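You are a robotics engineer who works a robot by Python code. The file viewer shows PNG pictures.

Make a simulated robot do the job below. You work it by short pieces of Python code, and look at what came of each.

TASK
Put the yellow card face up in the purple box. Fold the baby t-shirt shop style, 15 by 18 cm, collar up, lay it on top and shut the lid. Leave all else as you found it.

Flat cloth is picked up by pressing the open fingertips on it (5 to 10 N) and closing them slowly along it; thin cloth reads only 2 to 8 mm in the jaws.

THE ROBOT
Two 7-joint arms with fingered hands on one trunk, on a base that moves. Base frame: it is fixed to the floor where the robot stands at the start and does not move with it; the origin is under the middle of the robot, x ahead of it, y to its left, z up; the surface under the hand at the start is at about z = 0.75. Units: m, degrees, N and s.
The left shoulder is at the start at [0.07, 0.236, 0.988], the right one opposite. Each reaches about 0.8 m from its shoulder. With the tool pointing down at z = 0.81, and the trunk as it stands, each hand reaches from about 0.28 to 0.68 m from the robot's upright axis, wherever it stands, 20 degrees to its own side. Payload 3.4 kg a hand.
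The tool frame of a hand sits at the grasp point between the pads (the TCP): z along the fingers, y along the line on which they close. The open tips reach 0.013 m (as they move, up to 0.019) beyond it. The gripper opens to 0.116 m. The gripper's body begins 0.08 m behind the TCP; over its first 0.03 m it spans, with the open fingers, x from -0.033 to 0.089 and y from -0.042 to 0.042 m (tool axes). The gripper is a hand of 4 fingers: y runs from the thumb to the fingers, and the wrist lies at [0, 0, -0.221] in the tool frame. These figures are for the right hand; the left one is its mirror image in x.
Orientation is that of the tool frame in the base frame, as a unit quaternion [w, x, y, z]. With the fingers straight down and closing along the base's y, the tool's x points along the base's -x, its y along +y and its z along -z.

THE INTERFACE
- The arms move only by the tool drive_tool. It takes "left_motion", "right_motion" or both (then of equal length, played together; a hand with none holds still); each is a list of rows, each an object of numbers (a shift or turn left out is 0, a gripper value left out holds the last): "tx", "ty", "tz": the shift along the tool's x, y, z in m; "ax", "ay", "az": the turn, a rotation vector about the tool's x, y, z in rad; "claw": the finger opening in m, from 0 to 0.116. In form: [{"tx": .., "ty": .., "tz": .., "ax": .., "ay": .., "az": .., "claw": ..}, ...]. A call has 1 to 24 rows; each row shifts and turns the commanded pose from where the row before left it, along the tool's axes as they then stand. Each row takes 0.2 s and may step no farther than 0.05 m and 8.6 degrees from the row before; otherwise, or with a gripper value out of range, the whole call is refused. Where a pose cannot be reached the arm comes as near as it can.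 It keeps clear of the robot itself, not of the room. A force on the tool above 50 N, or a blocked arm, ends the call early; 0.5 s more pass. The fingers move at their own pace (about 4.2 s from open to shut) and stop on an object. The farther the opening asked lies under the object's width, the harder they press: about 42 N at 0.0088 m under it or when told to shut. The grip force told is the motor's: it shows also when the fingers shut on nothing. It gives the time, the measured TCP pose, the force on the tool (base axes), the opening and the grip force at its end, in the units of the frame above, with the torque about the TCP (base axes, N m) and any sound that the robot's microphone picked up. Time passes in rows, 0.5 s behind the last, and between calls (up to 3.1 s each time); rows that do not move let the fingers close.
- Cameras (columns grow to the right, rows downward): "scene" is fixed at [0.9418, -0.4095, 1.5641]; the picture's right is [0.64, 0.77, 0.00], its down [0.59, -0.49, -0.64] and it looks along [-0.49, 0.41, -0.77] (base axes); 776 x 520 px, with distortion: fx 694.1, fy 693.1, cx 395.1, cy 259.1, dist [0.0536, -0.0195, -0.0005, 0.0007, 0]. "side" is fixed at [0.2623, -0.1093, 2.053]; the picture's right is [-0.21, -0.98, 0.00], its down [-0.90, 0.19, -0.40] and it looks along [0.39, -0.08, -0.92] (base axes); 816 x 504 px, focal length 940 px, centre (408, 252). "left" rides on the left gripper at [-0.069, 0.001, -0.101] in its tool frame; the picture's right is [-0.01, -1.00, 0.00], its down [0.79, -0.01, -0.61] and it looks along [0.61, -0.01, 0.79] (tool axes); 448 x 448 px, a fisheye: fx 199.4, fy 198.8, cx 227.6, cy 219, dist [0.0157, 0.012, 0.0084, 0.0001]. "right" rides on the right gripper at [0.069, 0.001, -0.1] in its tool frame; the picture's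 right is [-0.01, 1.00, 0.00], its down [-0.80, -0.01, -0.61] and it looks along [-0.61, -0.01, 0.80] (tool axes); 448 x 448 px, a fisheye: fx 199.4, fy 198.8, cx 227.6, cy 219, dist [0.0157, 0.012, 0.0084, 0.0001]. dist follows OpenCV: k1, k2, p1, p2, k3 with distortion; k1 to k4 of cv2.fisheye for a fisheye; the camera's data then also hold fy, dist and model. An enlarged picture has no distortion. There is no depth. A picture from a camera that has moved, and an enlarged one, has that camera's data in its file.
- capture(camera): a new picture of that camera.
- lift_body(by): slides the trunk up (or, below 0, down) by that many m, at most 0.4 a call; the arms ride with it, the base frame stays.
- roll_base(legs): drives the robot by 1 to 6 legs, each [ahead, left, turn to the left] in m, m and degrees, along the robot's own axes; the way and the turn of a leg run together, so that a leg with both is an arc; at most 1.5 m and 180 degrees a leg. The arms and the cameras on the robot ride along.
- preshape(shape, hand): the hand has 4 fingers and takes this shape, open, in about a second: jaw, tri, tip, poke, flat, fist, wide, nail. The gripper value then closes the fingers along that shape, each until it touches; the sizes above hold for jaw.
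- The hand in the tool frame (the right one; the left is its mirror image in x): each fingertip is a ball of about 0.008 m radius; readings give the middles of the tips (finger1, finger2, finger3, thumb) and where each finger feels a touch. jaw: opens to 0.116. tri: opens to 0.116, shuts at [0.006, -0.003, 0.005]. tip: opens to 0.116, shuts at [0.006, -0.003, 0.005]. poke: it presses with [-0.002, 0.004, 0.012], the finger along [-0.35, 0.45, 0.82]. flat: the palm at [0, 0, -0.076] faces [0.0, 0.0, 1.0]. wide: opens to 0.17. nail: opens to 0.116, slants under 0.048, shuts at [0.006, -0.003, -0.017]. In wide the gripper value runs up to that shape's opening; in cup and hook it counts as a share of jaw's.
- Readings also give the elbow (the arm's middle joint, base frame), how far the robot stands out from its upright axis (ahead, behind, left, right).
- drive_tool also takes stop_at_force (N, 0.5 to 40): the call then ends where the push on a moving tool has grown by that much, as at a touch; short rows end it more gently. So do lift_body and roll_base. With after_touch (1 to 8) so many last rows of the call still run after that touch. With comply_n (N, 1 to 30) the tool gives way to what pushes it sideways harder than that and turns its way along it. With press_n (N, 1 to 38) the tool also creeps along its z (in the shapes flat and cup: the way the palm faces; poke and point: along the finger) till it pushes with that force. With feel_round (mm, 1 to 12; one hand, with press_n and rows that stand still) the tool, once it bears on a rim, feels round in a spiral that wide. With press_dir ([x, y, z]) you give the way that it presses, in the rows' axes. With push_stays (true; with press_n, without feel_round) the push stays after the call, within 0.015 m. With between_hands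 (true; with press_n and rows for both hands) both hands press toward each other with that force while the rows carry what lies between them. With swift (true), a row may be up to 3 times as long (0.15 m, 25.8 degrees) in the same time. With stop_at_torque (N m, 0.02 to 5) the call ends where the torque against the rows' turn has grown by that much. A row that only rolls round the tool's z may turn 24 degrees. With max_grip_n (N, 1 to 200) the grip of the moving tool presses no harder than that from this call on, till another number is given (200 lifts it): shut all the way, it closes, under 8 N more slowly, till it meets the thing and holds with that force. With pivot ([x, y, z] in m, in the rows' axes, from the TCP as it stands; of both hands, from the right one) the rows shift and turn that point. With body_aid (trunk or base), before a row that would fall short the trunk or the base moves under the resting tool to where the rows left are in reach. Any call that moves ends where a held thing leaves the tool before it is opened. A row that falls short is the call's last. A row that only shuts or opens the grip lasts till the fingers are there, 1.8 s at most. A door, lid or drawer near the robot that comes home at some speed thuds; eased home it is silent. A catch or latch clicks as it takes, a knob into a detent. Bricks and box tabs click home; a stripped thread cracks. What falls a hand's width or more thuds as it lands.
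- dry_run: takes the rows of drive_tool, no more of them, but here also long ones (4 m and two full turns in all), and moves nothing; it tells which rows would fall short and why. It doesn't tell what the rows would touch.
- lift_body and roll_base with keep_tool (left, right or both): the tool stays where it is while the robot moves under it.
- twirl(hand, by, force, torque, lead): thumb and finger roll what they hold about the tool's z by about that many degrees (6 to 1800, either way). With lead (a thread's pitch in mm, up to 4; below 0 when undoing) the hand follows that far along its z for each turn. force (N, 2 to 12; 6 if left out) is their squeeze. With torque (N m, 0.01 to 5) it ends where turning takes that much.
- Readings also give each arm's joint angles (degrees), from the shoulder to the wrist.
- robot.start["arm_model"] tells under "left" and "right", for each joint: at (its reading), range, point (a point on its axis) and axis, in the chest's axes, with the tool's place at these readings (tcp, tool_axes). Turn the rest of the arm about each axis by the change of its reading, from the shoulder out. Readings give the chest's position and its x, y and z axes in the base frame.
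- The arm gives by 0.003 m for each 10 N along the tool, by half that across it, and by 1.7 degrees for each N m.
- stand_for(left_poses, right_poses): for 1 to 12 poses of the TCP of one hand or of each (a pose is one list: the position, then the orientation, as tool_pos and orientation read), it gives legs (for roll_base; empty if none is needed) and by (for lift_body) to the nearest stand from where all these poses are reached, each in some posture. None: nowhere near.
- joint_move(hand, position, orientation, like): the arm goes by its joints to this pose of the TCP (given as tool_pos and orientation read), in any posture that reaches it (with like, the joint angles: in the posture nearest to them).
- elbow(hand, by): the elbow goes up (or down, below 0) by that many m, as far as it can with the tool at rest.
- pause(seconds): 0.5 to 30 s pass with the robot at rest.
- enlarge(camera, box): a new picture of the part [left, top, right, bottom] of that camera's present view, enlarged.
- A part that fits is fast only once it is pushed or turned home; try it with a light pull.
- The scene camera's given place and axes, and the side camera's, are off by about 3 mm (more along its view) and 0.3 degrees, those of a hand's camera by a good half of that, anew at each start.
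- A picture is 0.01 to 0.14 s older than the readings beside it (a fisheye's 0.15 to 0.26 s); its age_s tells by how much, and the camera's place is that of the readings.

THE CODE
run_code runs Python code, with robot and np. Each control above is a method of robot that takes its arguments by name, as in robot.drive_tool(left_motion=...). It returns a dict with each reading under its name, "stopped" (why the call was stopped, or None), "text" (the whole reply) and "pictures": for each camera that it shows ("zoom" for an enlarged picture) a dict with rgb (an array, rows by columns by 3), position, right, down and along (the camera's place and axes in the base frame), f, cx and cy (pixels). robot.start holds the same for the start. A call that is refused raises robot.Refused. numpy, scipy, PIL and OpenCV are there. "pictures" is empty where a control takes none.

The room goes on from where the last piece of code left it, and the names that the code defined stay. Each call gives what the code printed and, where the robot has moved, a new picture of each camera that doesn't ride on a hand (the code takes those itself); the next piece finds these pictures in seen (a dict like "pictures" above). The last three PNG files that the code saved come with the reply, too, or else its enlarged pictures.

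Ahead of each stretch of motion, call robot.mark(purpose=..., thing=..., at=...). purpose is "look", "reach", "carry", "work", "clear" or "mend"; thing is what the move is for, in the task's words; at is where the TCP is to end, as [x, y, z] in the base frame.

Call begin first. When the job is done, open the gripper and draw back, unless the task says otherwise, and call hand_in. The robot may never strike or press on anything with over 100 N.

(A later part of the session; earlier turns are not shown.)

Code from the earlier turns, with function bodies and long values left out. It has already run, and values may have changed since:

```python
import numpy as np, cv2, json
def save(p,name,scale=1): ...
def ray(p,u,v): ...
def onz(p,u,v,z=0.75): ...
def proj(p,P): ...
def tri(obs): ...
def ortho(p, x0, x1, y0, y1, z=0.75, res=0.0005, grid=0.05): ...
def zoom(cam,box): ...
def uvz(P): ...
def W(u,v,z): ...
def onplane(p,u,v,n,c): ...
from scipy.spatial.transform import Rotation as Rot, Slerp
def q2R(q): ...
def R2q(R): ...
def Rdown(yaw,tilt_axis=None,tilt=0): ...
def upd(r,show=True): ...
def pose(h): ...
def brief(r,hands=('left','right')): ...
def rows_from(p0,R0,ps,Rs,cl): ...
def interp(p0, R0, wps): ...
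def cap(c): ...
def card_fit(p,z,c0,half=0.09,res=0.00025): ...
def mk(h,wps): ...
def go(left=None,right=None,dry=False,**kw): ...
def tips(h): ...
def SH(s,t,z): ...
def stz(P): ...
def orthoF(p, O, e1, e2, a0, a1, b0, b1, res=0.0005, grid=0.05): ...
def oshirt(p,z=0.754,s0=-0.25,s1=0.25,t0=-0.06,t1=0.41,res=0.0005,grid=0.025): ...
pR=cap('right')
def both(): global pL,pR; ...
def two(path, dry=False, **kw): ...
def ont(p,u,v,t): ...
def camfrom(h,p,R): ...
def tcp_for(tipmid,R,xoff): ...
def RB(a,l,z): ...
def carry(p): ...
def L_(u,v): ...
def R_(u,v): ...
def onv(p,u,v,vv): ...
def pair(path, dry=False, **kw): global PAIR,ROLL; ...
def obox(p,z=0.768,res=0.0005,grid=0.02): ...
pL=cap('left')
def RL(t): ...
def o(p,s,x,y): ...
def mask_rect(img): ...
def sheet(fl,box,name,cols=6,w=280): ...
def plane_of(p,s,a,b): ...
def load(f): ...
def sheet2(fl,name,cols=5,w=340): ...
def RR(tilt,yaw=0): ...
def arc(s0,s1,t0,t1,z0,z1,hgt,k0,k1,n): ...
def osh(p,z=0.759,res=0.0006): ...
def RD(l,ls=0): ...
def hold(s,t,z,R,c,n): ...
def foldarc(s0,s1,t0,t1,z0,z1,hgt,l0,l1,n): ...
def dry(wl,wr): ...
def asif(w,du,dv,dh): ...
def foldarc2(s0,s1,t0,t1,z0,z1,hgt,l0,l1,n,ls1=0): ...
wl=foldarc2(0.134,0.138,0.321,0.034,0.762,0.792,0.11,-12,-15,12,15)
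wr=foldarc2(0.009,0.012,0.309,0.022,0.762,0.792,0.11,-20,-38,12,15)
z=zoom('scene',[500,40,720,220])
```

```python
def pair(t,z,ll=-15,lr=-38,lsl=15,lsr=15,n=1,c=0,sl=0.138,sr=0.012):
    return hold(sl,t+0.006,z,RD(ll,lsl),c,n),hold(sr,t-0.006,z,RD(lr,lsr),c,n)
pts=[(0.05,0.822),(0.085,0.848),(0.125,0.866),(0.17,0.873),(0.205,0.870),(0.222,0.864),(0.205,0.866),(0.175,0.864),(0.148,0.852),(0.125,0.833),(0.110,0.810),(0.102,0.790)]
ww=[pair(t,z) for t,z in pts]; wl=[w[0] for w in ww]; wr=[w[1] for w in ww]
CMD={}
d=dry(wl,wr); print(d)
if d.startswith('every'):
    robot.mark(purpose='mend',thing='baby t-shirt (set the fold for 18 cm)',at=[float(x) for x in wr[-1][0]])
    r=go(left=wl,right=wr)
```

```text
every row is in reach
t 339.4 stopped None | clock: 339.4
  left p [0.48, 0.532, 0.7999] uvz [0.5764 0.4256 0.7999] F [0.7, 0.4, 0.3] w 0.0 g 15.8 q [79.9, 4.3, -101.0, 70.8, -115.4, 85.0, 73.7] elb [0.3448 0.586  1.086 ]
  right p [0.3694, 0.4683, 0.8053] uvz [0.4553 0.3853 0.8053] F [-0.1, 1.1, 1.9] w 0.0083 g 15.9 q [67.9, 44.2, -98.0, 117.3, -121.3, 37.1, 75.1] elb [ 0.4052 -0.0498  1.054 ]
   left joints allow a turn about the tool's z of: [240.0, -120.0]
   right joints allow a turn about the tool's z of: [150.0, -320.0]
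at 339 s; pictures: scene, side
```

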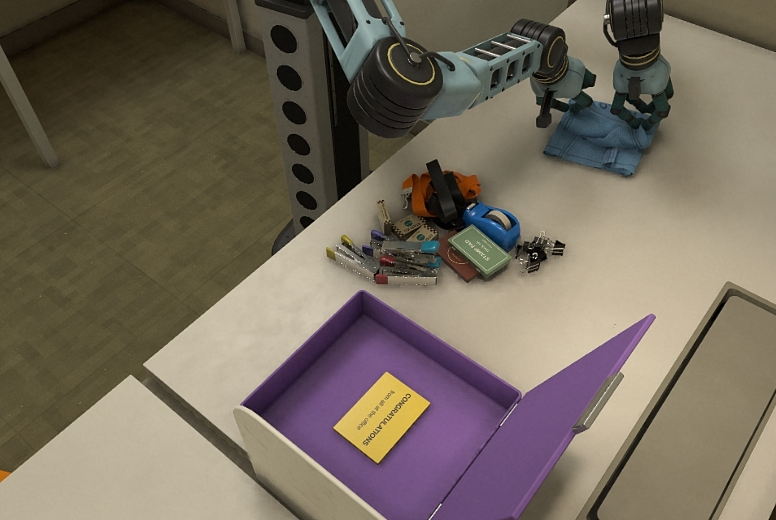

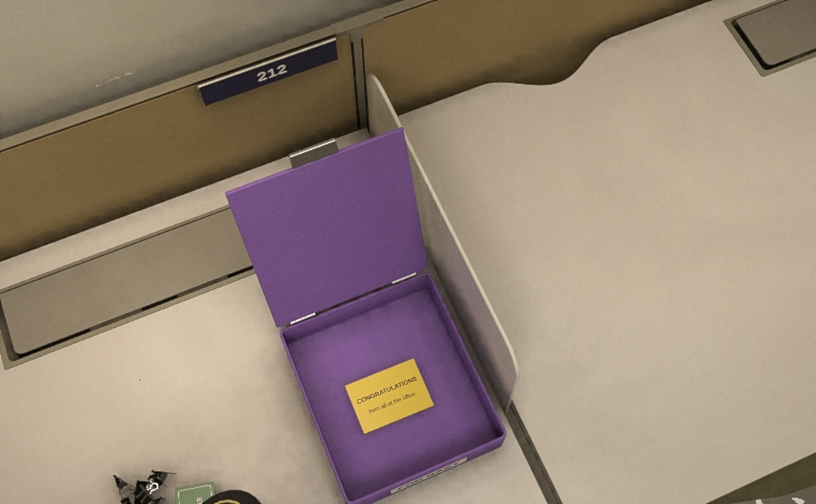

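```python
both(); z=zoom('scene',[500,40,720,220]); save(z,'z.png')
save(np.vstack([osh(pL,0.772),osh(pR,0.766)]),'top.png',1.3)
for h in('left','right'): print(h,[stz(W(*t)) for t in tips(h)])
```

```text
left [array([0.1295, 0.1452, 0.7987]), array([0.1278, 0.1082, 0.7887]), array([0.1448, 0.1073, 0.7924]), array([0.1389, 0.1449, 0.8011])]
right [array([0.0038, 0.0985, 0.7896]), array([-0.0004,  0.1274,  0.8129]), array([0.0102, 0.1274, 0.8167]), array([0.0208, 0.0981, 0.7948])]
at 339 s; pictures: lr.png, z.png, top.png
```

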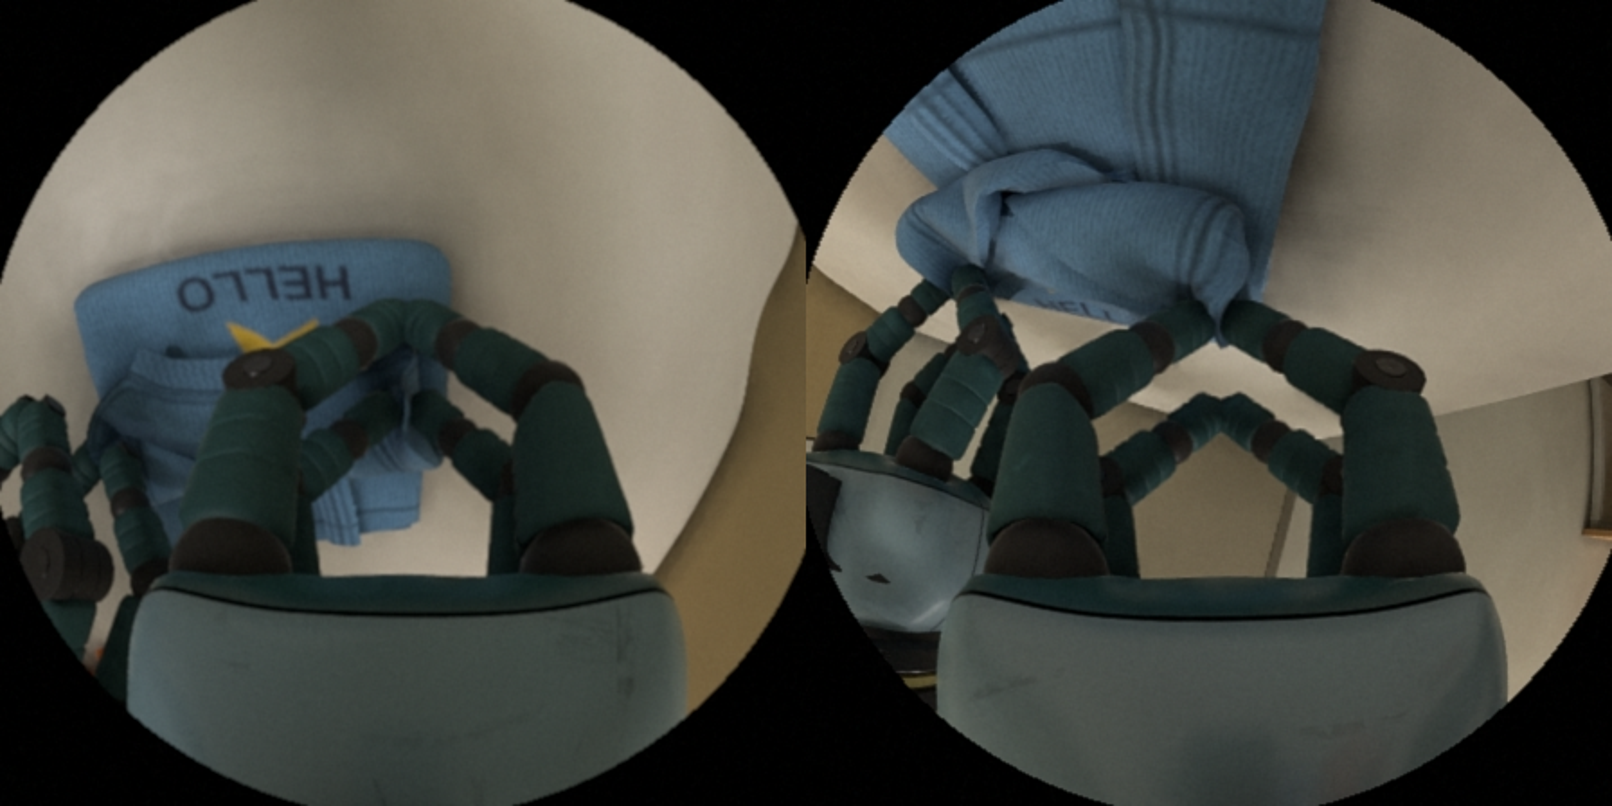

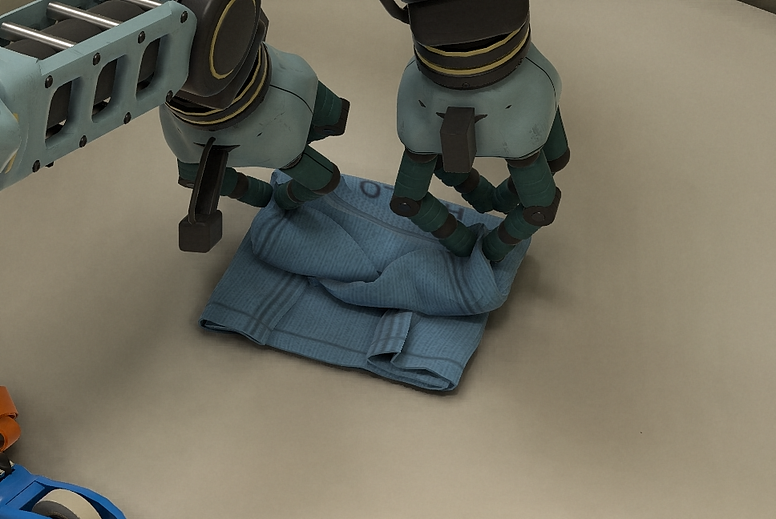

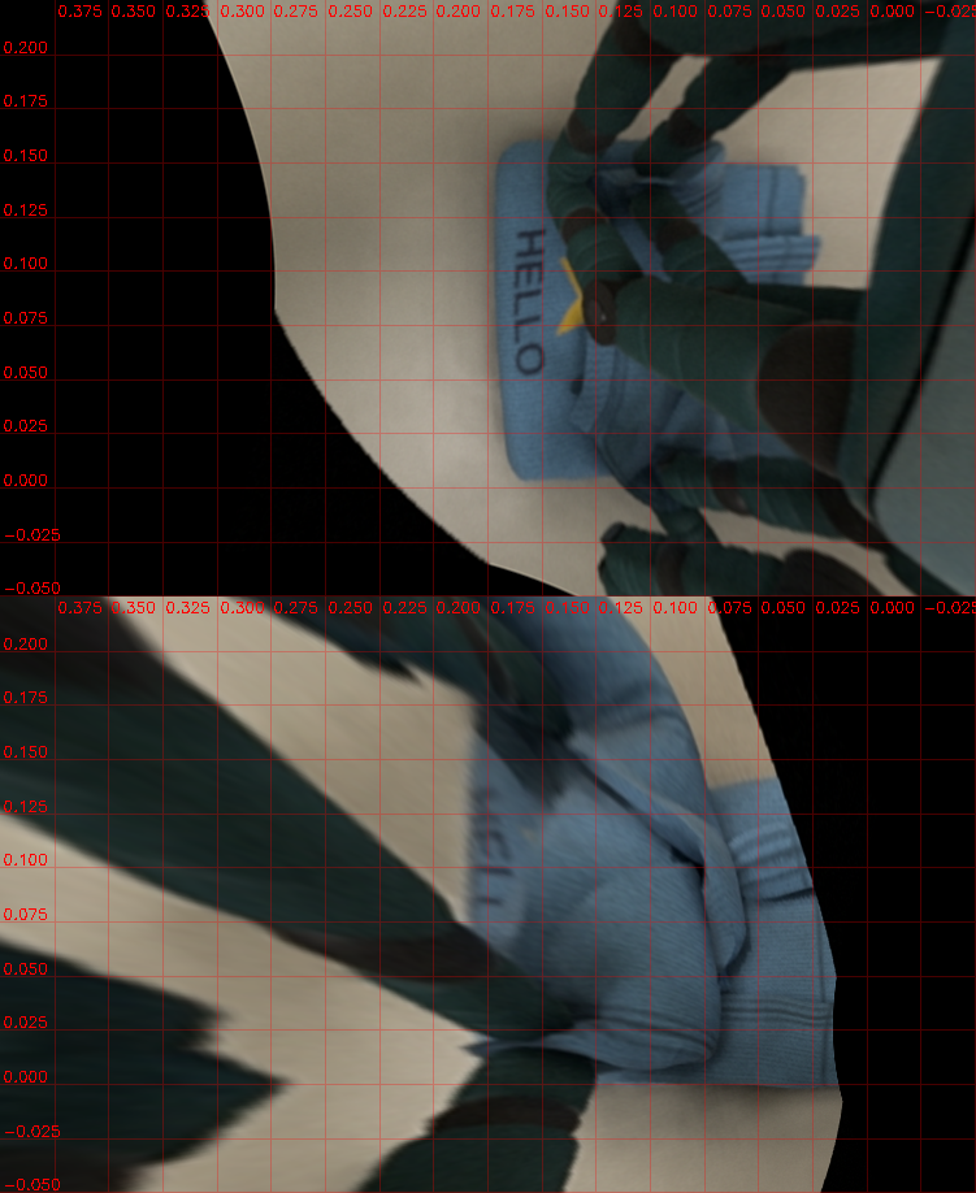

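```python
robot.mark(purpose='clear',thing='baby t-shirt (let go of the shoulders)',at=[float(x) for x in pose('right')[0]])
rows=[{'claw':0.026},{'claw':0.026},{'claw':0.026}]
r=brief(robot.drive_tool(left_motion=rows,right_motion=rows))
```

```text
t 340.8 stopped None | clock: 340.8
  left p [0.48, 0.532, 0.7999] uvz [0.5764 0.4256 0.7999] F [0.8, 0.2, 0.2] w 0.0266 g 0.0 q [79.9, 4.3, -101.0, 70.8, -115.4, 85.0, 73.7] elb [0.3448 0.586  1.086 ]
  right p [0.3691, 0.4678, 0.8049] uvz [0.455  0.3848 0.8049] F [-0.6, 0.9, 1.9] w 0.0252 g 0.0 q [67.9, 44.3, -98.0, 117.4, -121.4, 37.0, 75.1] elb [ 0.405  -0.0508  1.054 ]
   left joints allow a turn about the tool's z of: [240.0, -120.0]
   right joints allow a turn about the tool's z of: [150.0, -320.0]
at 341 s; pictures: scene, side
```

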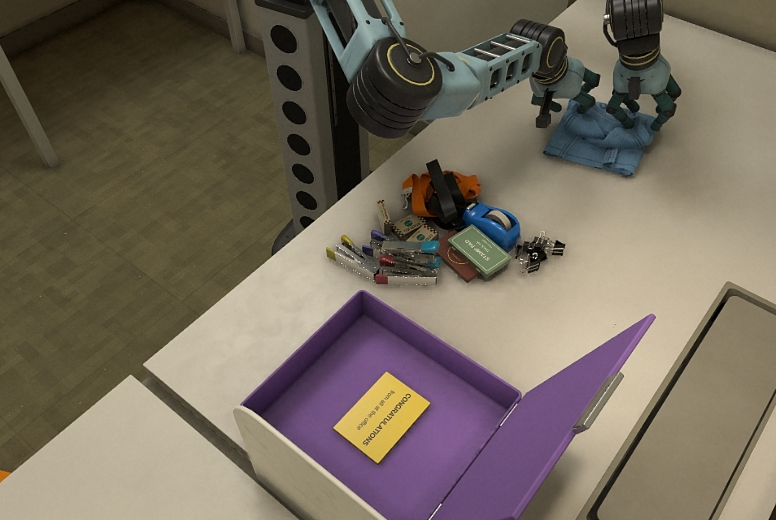

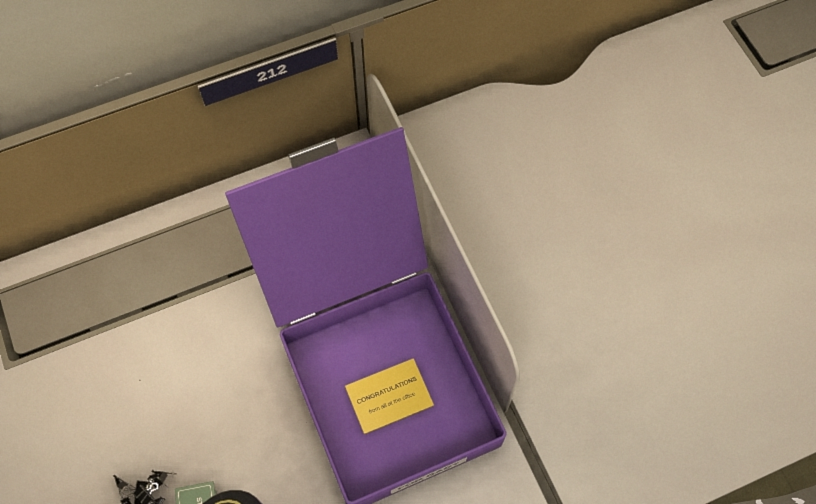

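```python
both(); z=zoom('scene',[520,70,690,200]); save(z,'z.png')
save(np.vstack([osh(pL,0.78),osh(z,0.78)]),'top.png',1.3)
for h in('left','right'): print(h,[stz(W(*t)) for t in tips(h)])
```

```text
left [array([0.1143, 0.1444, 0.7949]), array([0.1176, 0.1069, 0.7867]), array([0.1585, 0.1077, 0.7968]), array([0.1555, 0.1448, 0.8055])]
right [array([-0.0085,  0.0982,  0.7851]), array([-0.0129,  0.1295,  0.8071]), array([0.0263, 0.1277, 0.818 ]), array([0.0317, 0.0984, 0.7953])]
at 341 s; pictures: lr.png, z.png, top.png
```

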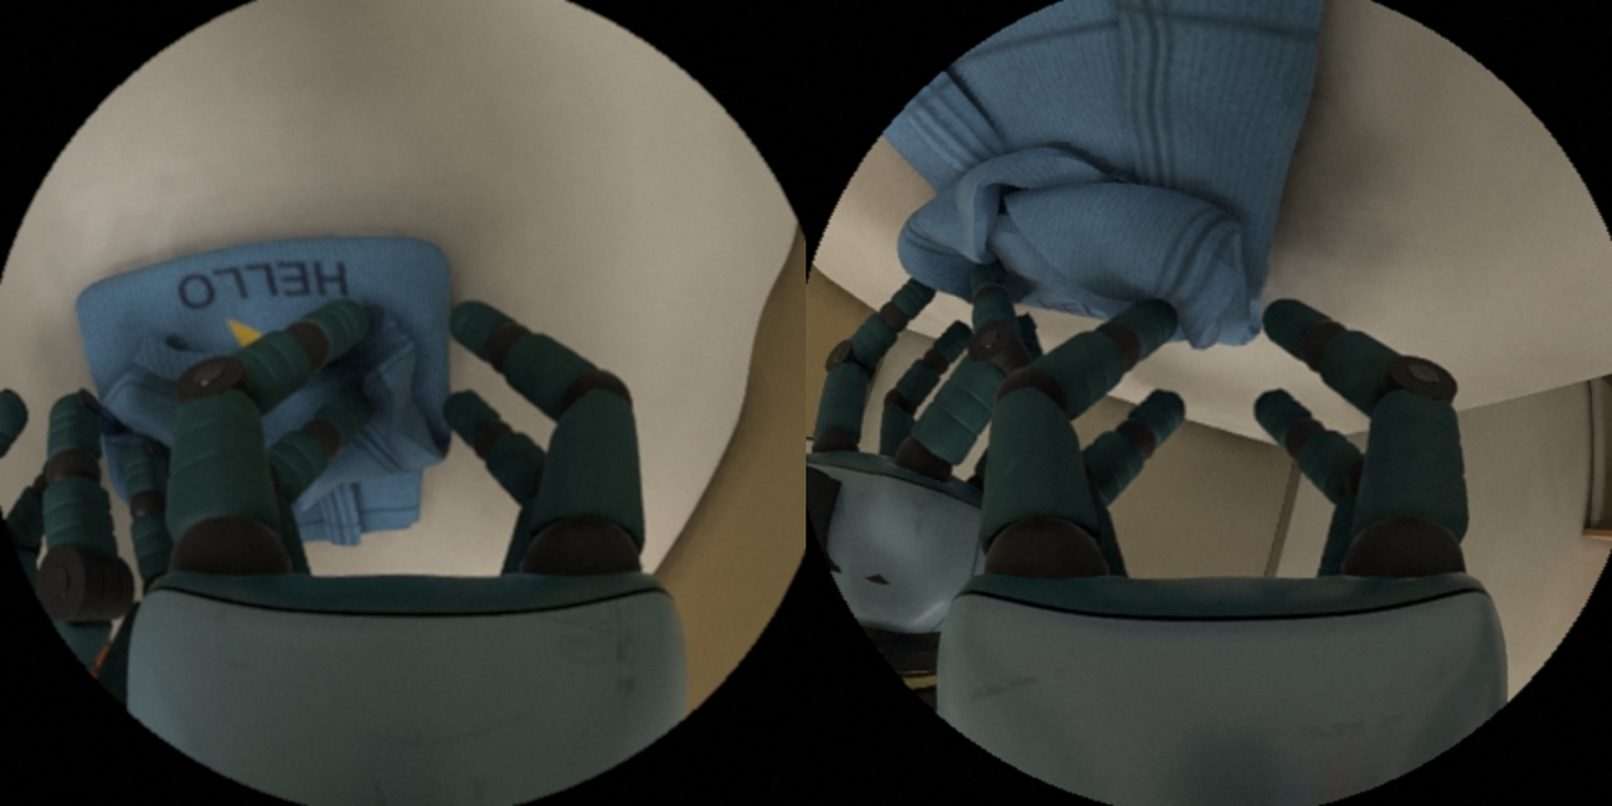

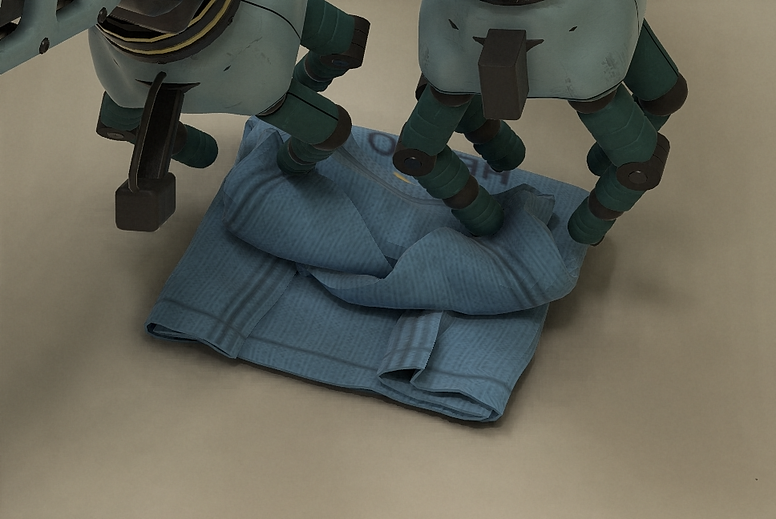

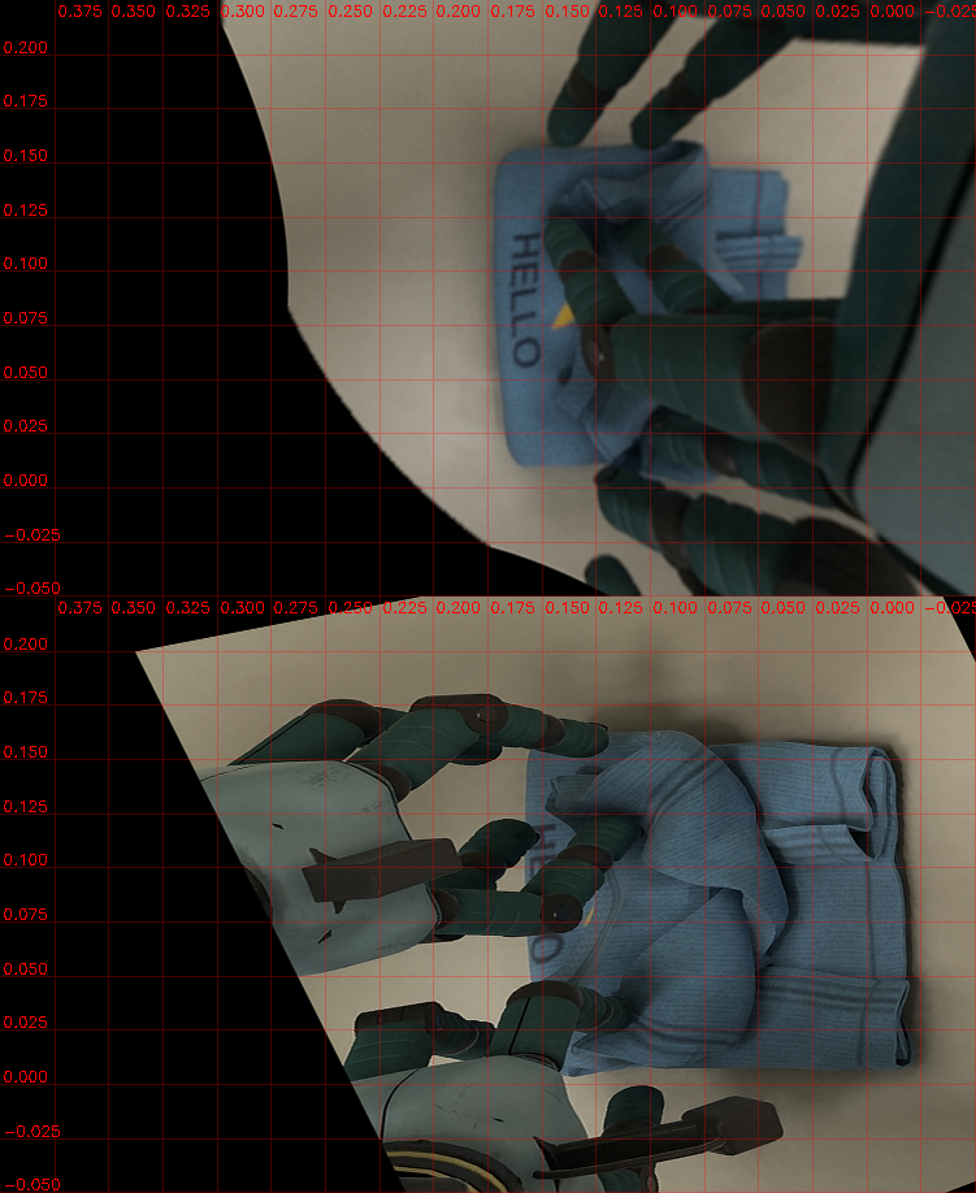

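```python
def T3(*a):
    r=tri(*a) if not isinstance(a[0],list) else tri(a[0])
    return r
for nm,a,b in[('O',(197,290),(383,143)),('far shoulder',(413,343),(553,197)),('star tip',(229,321),(395,175)),('hem far',(418,523),(505,421))]:
    try: r=tri(o(pL,1.8,*a),(z,*b))
    except Exception as e: r=tri([o(pL,1.8,*a),(z,*b)])
    P=r[0] if isinstance(r,tuple) else r
    print(nm,stz(P),r)
```

```text
O [0.0618 0.1569 0.774 ] (array([0.3998, 0.5317, 0.774 ]), [0.0007, 0.0007])
far shoulder [0.1408 0.1333 0.7882] (array([0.4817, 0.5415, 0.7882]), [0.0006, 0.0006])
star tip [0.0721 0.1431 0.7694] (array([0.4148, 0.5232, 0.7694]), [0.0009, 0.0009])
hem far [0.1552 0.0177 0.7588] (array([0.541 , 0.4413, 0.7588]), [0.0023, 0.0023])
at 341 s; pictures: none, as the robot has not moved
```

```python
def pr(t,z,ll,lr,c,n=1,lsl=5,lsr=10,sl=0.134,sr=0.017,dt=0.004): return pair(t,z,ll,lr,lsl,lsr,n,c,sl,sr) if dt==0.006 else (hold(sl,t+dt,z,RD(ll,lsl),c,n),hold(sr,t-dt,z,RD(lr,lsr),c,n))
ww=[pr(0.108,0.812,-14,-32,0.026,1,12,14,0.137,0.013),pr(0.140,0.815,-12,-25,0.016,1,8,12,0.136,0.014),pr(0.160,0.802,-10,-18,0.010),pr(0.162,0.7825,-10,-15,0.010,2),
    pr(0.145,0.778,-10,-15,0.010),pr(0.11,0.7765,-10,-15,0.010,2),pr(0.075,0.7765,-10,-15,0.010,2)]
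wl=[w[0] for w in ww]; wr=[w[1] for w in ww]
CMD={}
d=dry(wl,wr); print(d)
nxt=[pr(0.04,0.778,-8,-15,0.010,2),pr(0.0,0.782,-6,-15,0.010,2),pr(-0.02,0.80,-4,-15,0.010,1)]
print(dry(wl+[w[0] for w in nxt],wr+[w[1] for w in nxt]))
```

```text
every row is in reach
left hand would fall short: row 15 (row 15: the arm would meet the robot's body; short by 0.003 m and 0.0 degrees; the last pose is in reach with the trunk moved by -0.05 m; with body_aid the robot looks for a place from which the rows are in reach)
at 341 s; pictures: scene, side
```

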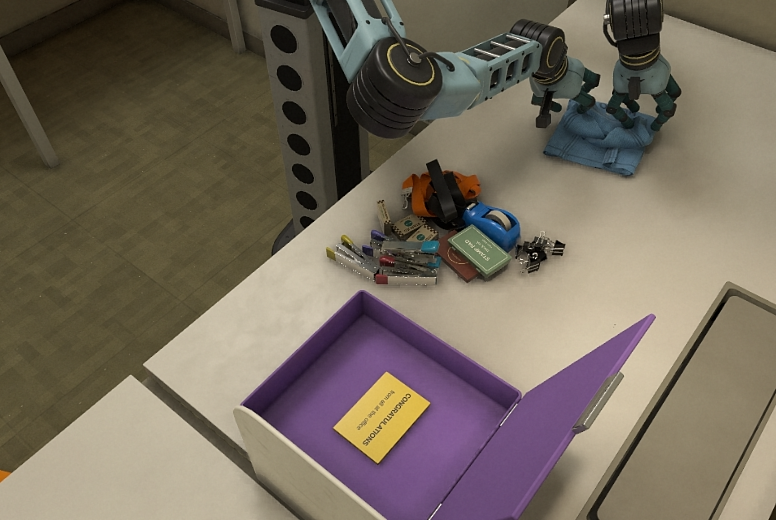

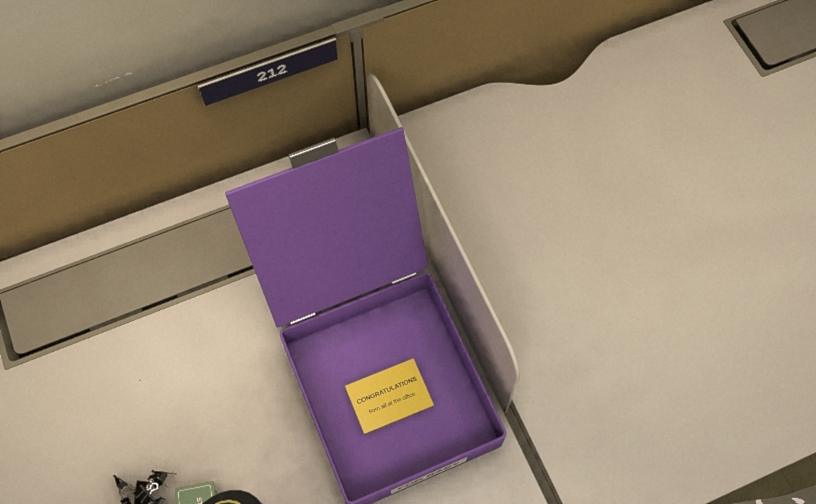

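```python
c=0.012
ww=[pr(0.108,0.812,-14,-32,0.026,1,12,14,0.137,0.013),pr(0.140,0.815,-12,-25,0.018,1,8,12,0.136,0.014),pr(0.160,0.802,-10,-18,c),pr(0.162,0.7825,-10,-15,c,2),
    pr(0.145,0.778,-10,-15,c),pr(0.10,0.7765,-10,-15,c,3)]
wl=[w[0] for w in ww]; wr=[w[1] for w in ww]
robot.mark(purpose='work',thing='baby t-shirt (stroke the collar end flat)',at=[float(x) for x in wr[-1][0]])
r=go(left=wl,right=wr)
```

```text
t 343.2 stopped None | clock: 343.2
  left p [0.4794, 0.5286, 0.7843] uvz [0.5752 0.4224 0.7843] F [0.0, 0.9, -0.4] w 0.0122 g 0.1 q [77.0, 3.2, -96.8, 61.0, -107.1, 83.5, 61.8] elb [0.3426 0.5804 1.075 ]
  right p [0.375, 0.4735, 0.7858] uvz [0.4619 0.3892 0.7858] F [0.5, 0.6, 0.6] w 0.0122 g 0.0 q [74.6, 27.5, -100.0, 108.3, -118.1, 62.5, 85.6] elb [0.4363 0.0276 1.067 ]
   left joints allow a turn about the tool's z of: [230.0, -110.0]
   right joints allow a turn about the tool's z of: [130.0, -270.0]
at 343 s; pictures: scene, side
```

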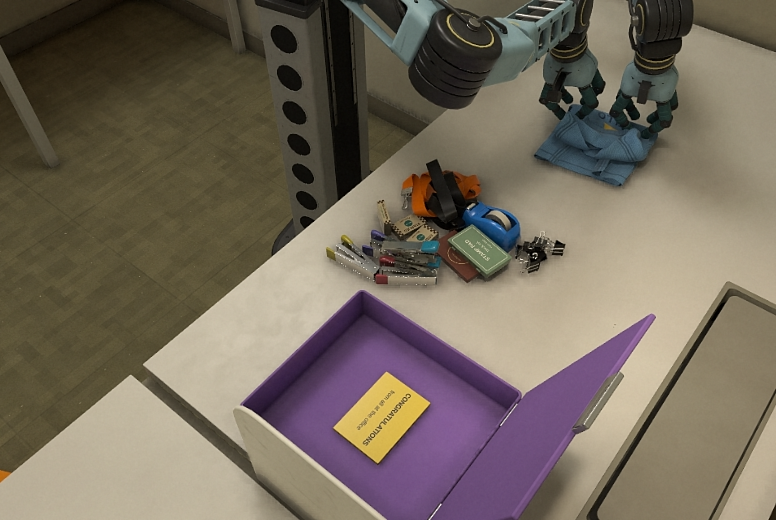

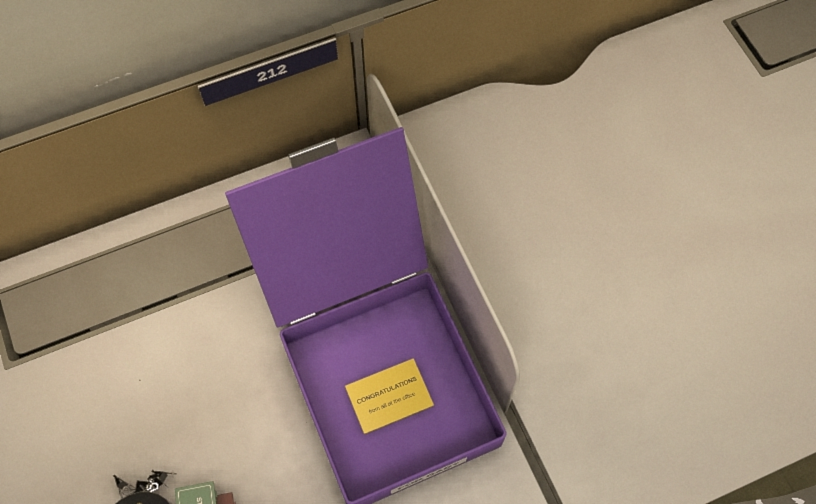

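```python
both(); z=zoom('scene',[520,70,690,200]); save(z,'z.png')
save(np.vstack([osh(pL,0.772),osh(pR,0.772)]),'top.png',1.3)
for h in('left','right'): print(h,[stz(W(*t)) for t in tips(h)])
```

```text
left [array([0.1188, 0.1412, 0.7828]), array([0.1201, 0.1048, 0.776 ]), array([0.1482, 0.1045, 0.777 ]), array([0.1478, 0.1417, 0.7838])]
right [array([0.0032, 0.0963, 0.7744]), array([0.0028, 0.1325, 0.7841]), array([0.0293, 0.1326, 0.7876]), array([0.0312, 0.096 , 0.7787])]
at 345 s; pictures: lr.png, z.png, top.png
```

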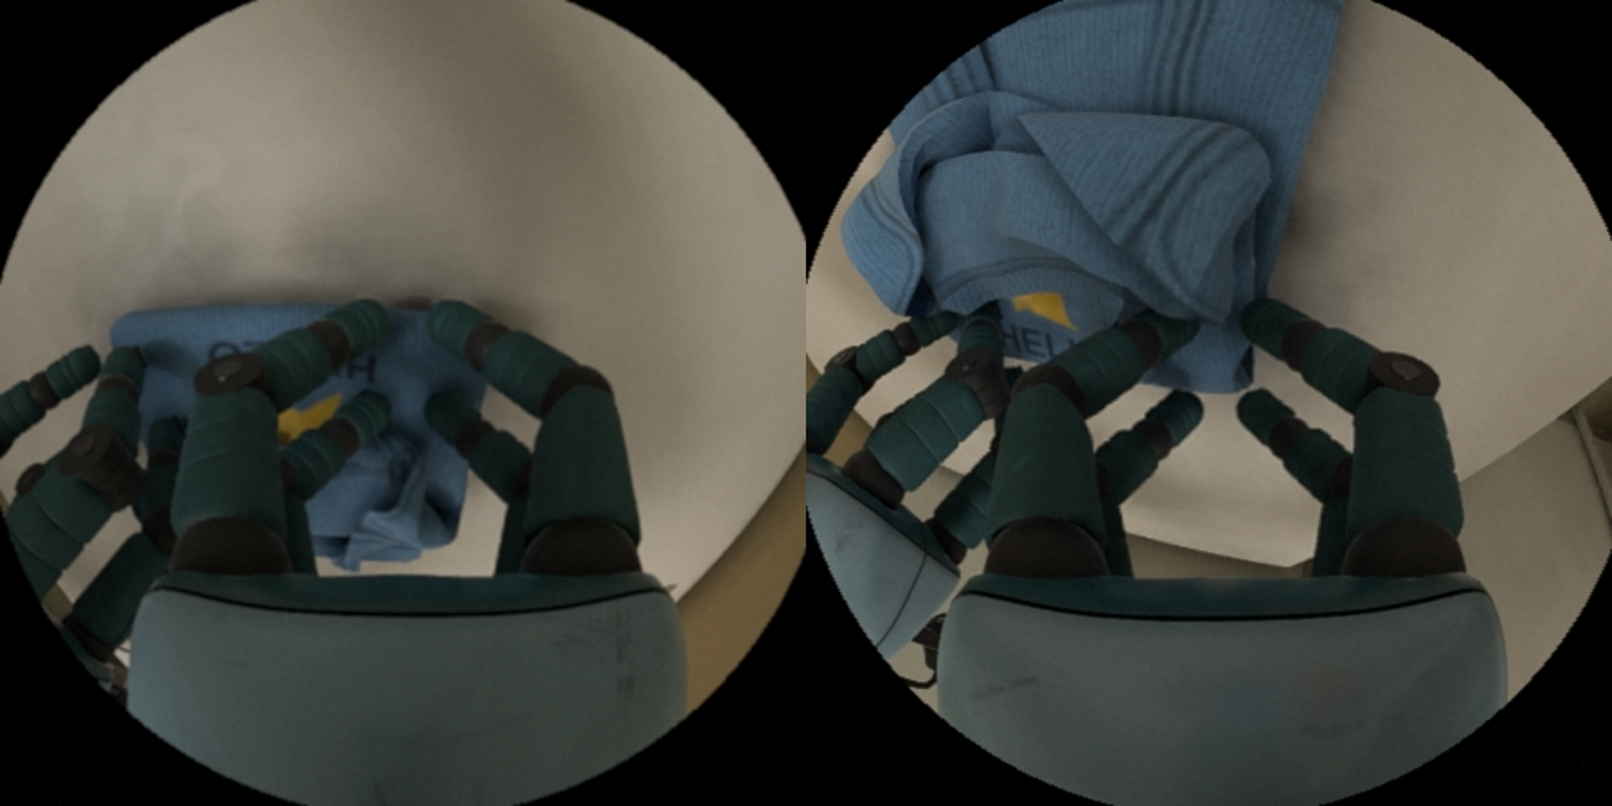

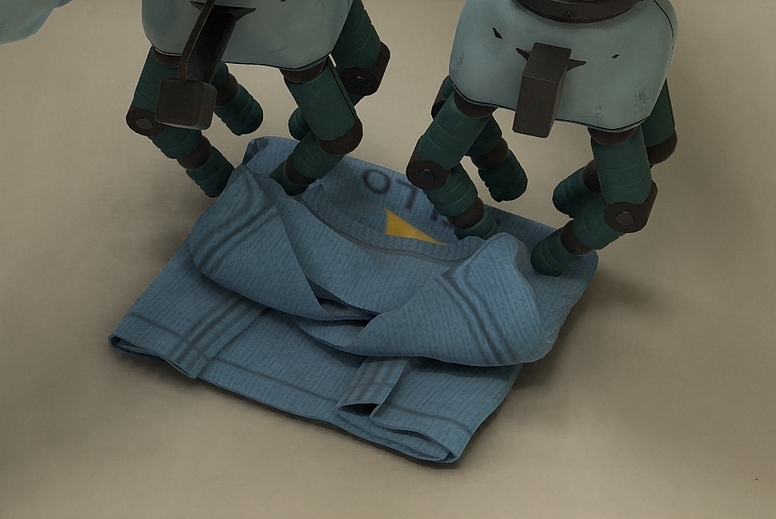

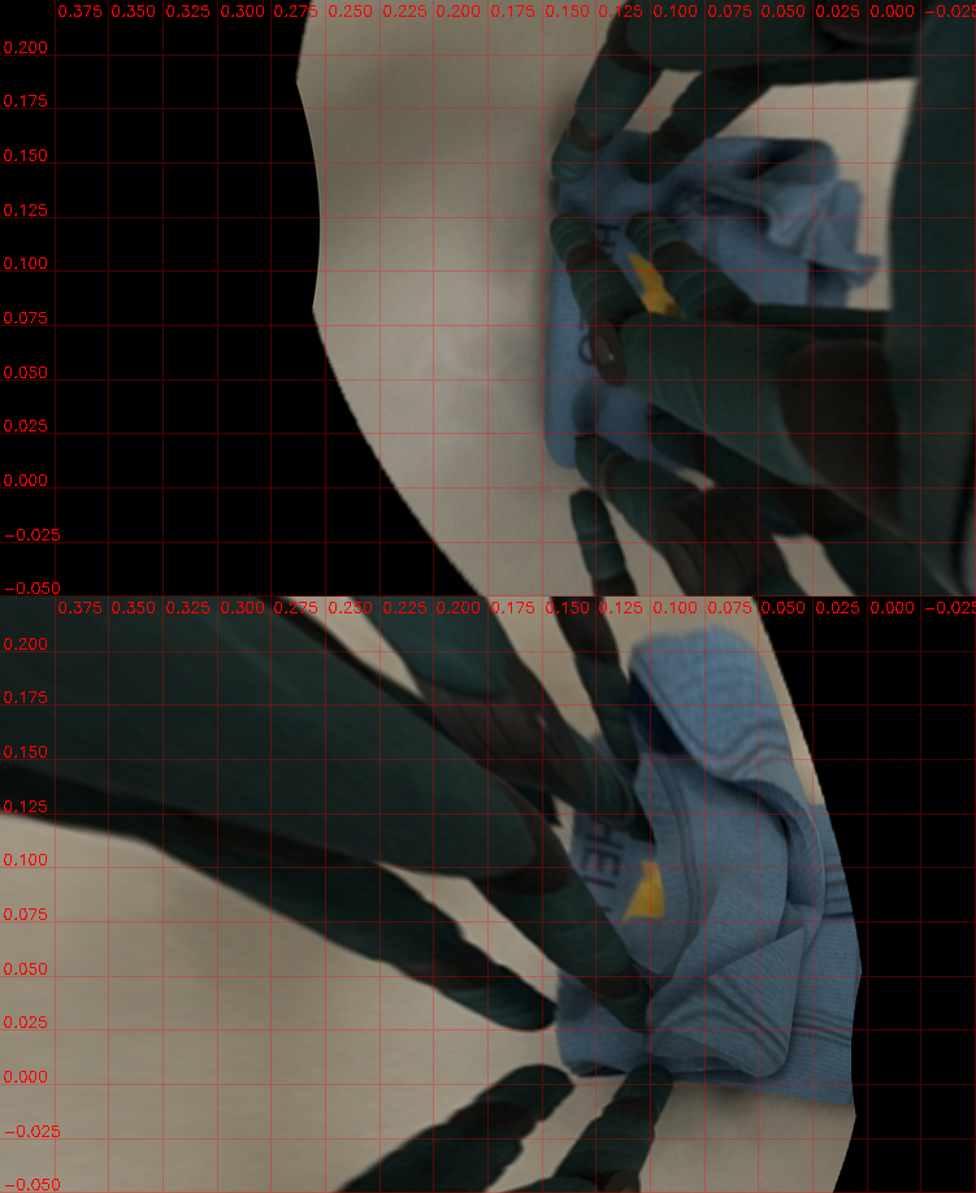

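```python
for nm,px in[('hem near',(110,340)),('hem far',(457,462))]: print(nm,stz(onz(z,*px,0.757)))
for nm,a,b in[('star near tip',(1078,330),(386,209)),('fold near',(1250,388),(250,141)),('shoulder near',(1228,318),(243,166)),('bulge near',(1268,165),(190,255))]:
    X,e=tri([(pR,(a[0]-806.4)/1.8,a[1]/1.8),(z,*b)]); print(nm,stz(X),e)
for nm,a,b in[('fold near',(112,322),(250,141)),('star near tip',(278,413),(386,209)),('bulge far',(458,540),(543,358)),('fold far',(486,375),(597,258))]:
    X,e=tri([o(pL,1.8,*a),(z,*b)]); print(nm,stz(X),e)
save(osh(z,0.768),'top.png',1.5)
```

```text
hem near [-0.0078 -0.0057  0.757 ]
hem far [ 0.1457 -0.0127  0.757 ]
star near tip [0.0761 0.1147 0.7709] [0.0005, 0.0005]
fold near [0.0045 0.1542 0.7571] [0.0004, 0.0004]
shoulder near [0.0131 0.0863 0.7912] [0.0028, 0.0028]
bulge near [0.0062 0.0484 0.7689] [0.0018, 0.0018]
fold near [0.0061 0.1439 0.7643] [0.0, 0.0]
star near tip [0.0804 0.105  0.7779] [0.0033, 0.0033]
bulge far [0.1607 0.0333 0.7837] [0.002, 0.002]
fold far [0.1658 0.1178 0.7751] [0.002, 0.002]
at 345 s; pictures: top.png
```

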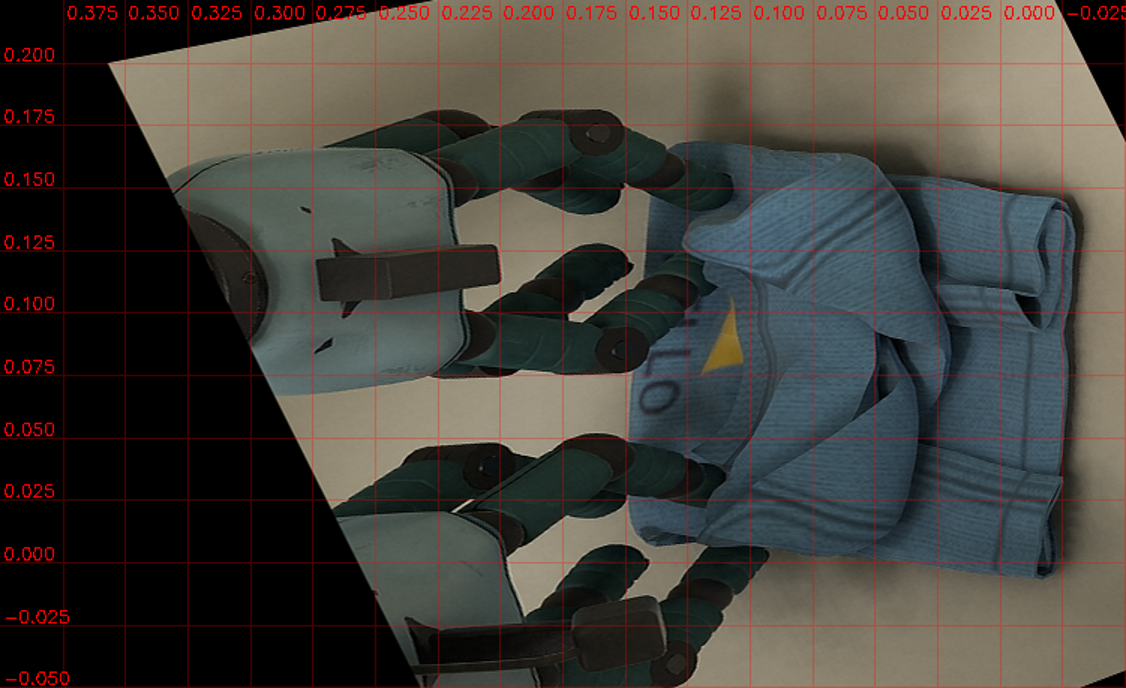

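```python
def RY(l,ls,y): return Rot.from_euler('z',y,degrees=True).as_matrix()@RD(l,ls)
CMD={}
for lsl in(-10,-6,0):
    wl=[hold(0.140,0.120,0.797,RY(-11,0,-2),0.018,1),hold(0.152,0.122,0.800,RY(-12,lsl,-5),0.022,2),hold(0.154,0.121,0.760,RY(-12,lsl,-5),0.022,2)]
    wr=[hold(0.016,0.118,0.797,RY(-14,10,-2),0.018,1),hold(0.015,0.132,0.800,RY(-12,10,-5),0.022,2),hold(0.015,0.131,0.760,RY(-12,10,-5),0.022,2)]
    print(lsl,dry(wl,wr))
```

```text
-10 left hand would fall short: row 4, 5 (row 4: the arm would meet the robot's body; short by 0.012 m and 0.0 degrees; the last pose is in reach with the trunk moved by -0.1 m; with body_aid the robot looks for a place from which the rows are in reach)
-6 every row is in reach
0 every row is in reach
at 348 s; pictures: scene, side
```

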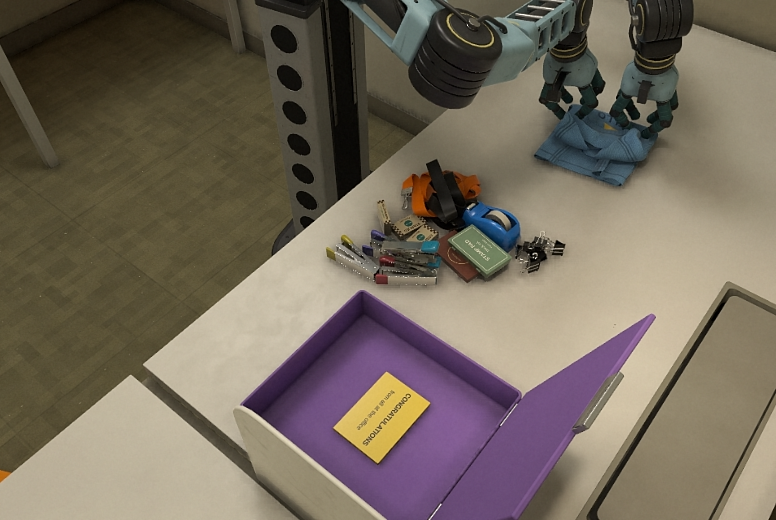

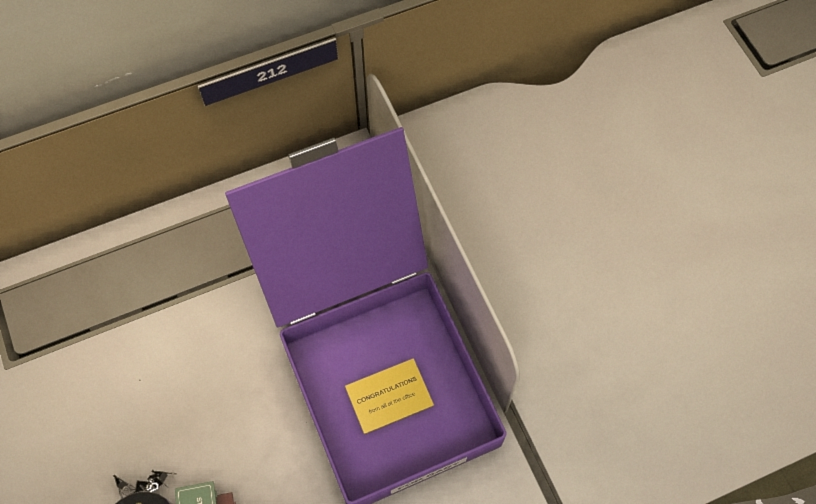

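```python
wl=[hold(0.140,0.120,0.795,RY(-10,2,-2),0.018,1),hold(0.153,0.122,0.798,RY(-10,-6,-5),0.022,2)]
wr=[hold(0.016,0.118,0.795,RY(-14,10,-2),0.018,1),hold(0.015,0.132,0.798,RY(-12,8,-5),0.022,2)]
robot.mark(purpose='reach',thing='baby t-shirt (corners of the fold)',at=[float(x) for x in wr[-1][0]])
r=go(left=wl,right=wr)
```

```text
t 349.8 stopped None | clock: 349.8
  left p [0.4931, 0.5524, 0.8065] uvz [0.5933 0.443  0.8065] F [-0.7, 0.5, 0.0] w 0.0227 g 0.0 q [78.5, -5.4, -93.7, 37.4, -99.4, 90.0, 38.7] elb [0.3485 0.5393 1.084 ]
  right p [0.3598, 0.5054, 0.8066] uvz [0.4533 0.4235 0.8066] F [0.7, 1.3, 0.4] w 0.022 g 0.0 q [76.2, 17.9, -97.1, 102.6, -114.2, 70.4, 92.6] elb [0.4425 0.0733 1.072 ]
   left joints allow a turn about the tool's z of: [210.0, -130.0]
   right joints allow a turn about the tool's z of: [110.0, -270.0]
at 350 s; pictures: scene, side
```

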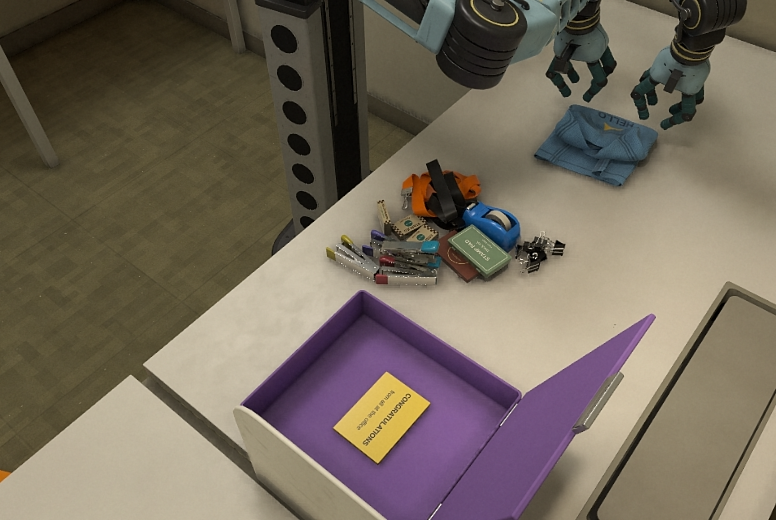

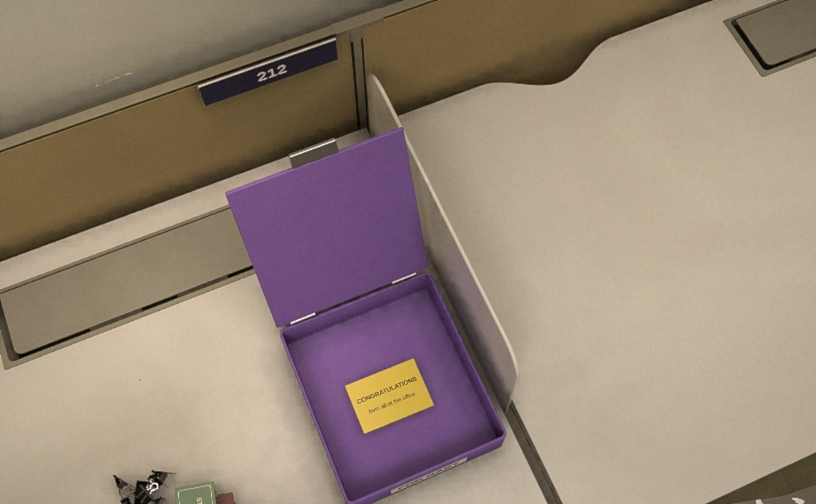

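```python
both(); z=zoom('scene',[520,70,690,200]); save(z,'z.png')
save(np.vstack([osh(pL,0.768),osh(pR,0.768)]),'top.png',1.3)
for h in('left','right'): print(h,[stz(W(*t)) for t in tips(h)])
```

```text
left [array([0.1381, 0.1597, 0.8076]), array([0.1357, 0.1225, 0.8006]), array([0.1715, 0.1198, 0.7962]), array([0.176 , 0.1564, 0.8035])]
right [array([-0.0046,  0.1322,  0.7959]), array([-0.0028,  0.1702,  0.8026]), array([0.0355, 0.1663, 0.8077]), array([0.0337, 0.1304, 0.8008])]
at 350 s; pictures: lr.png, z.png, top.png
```

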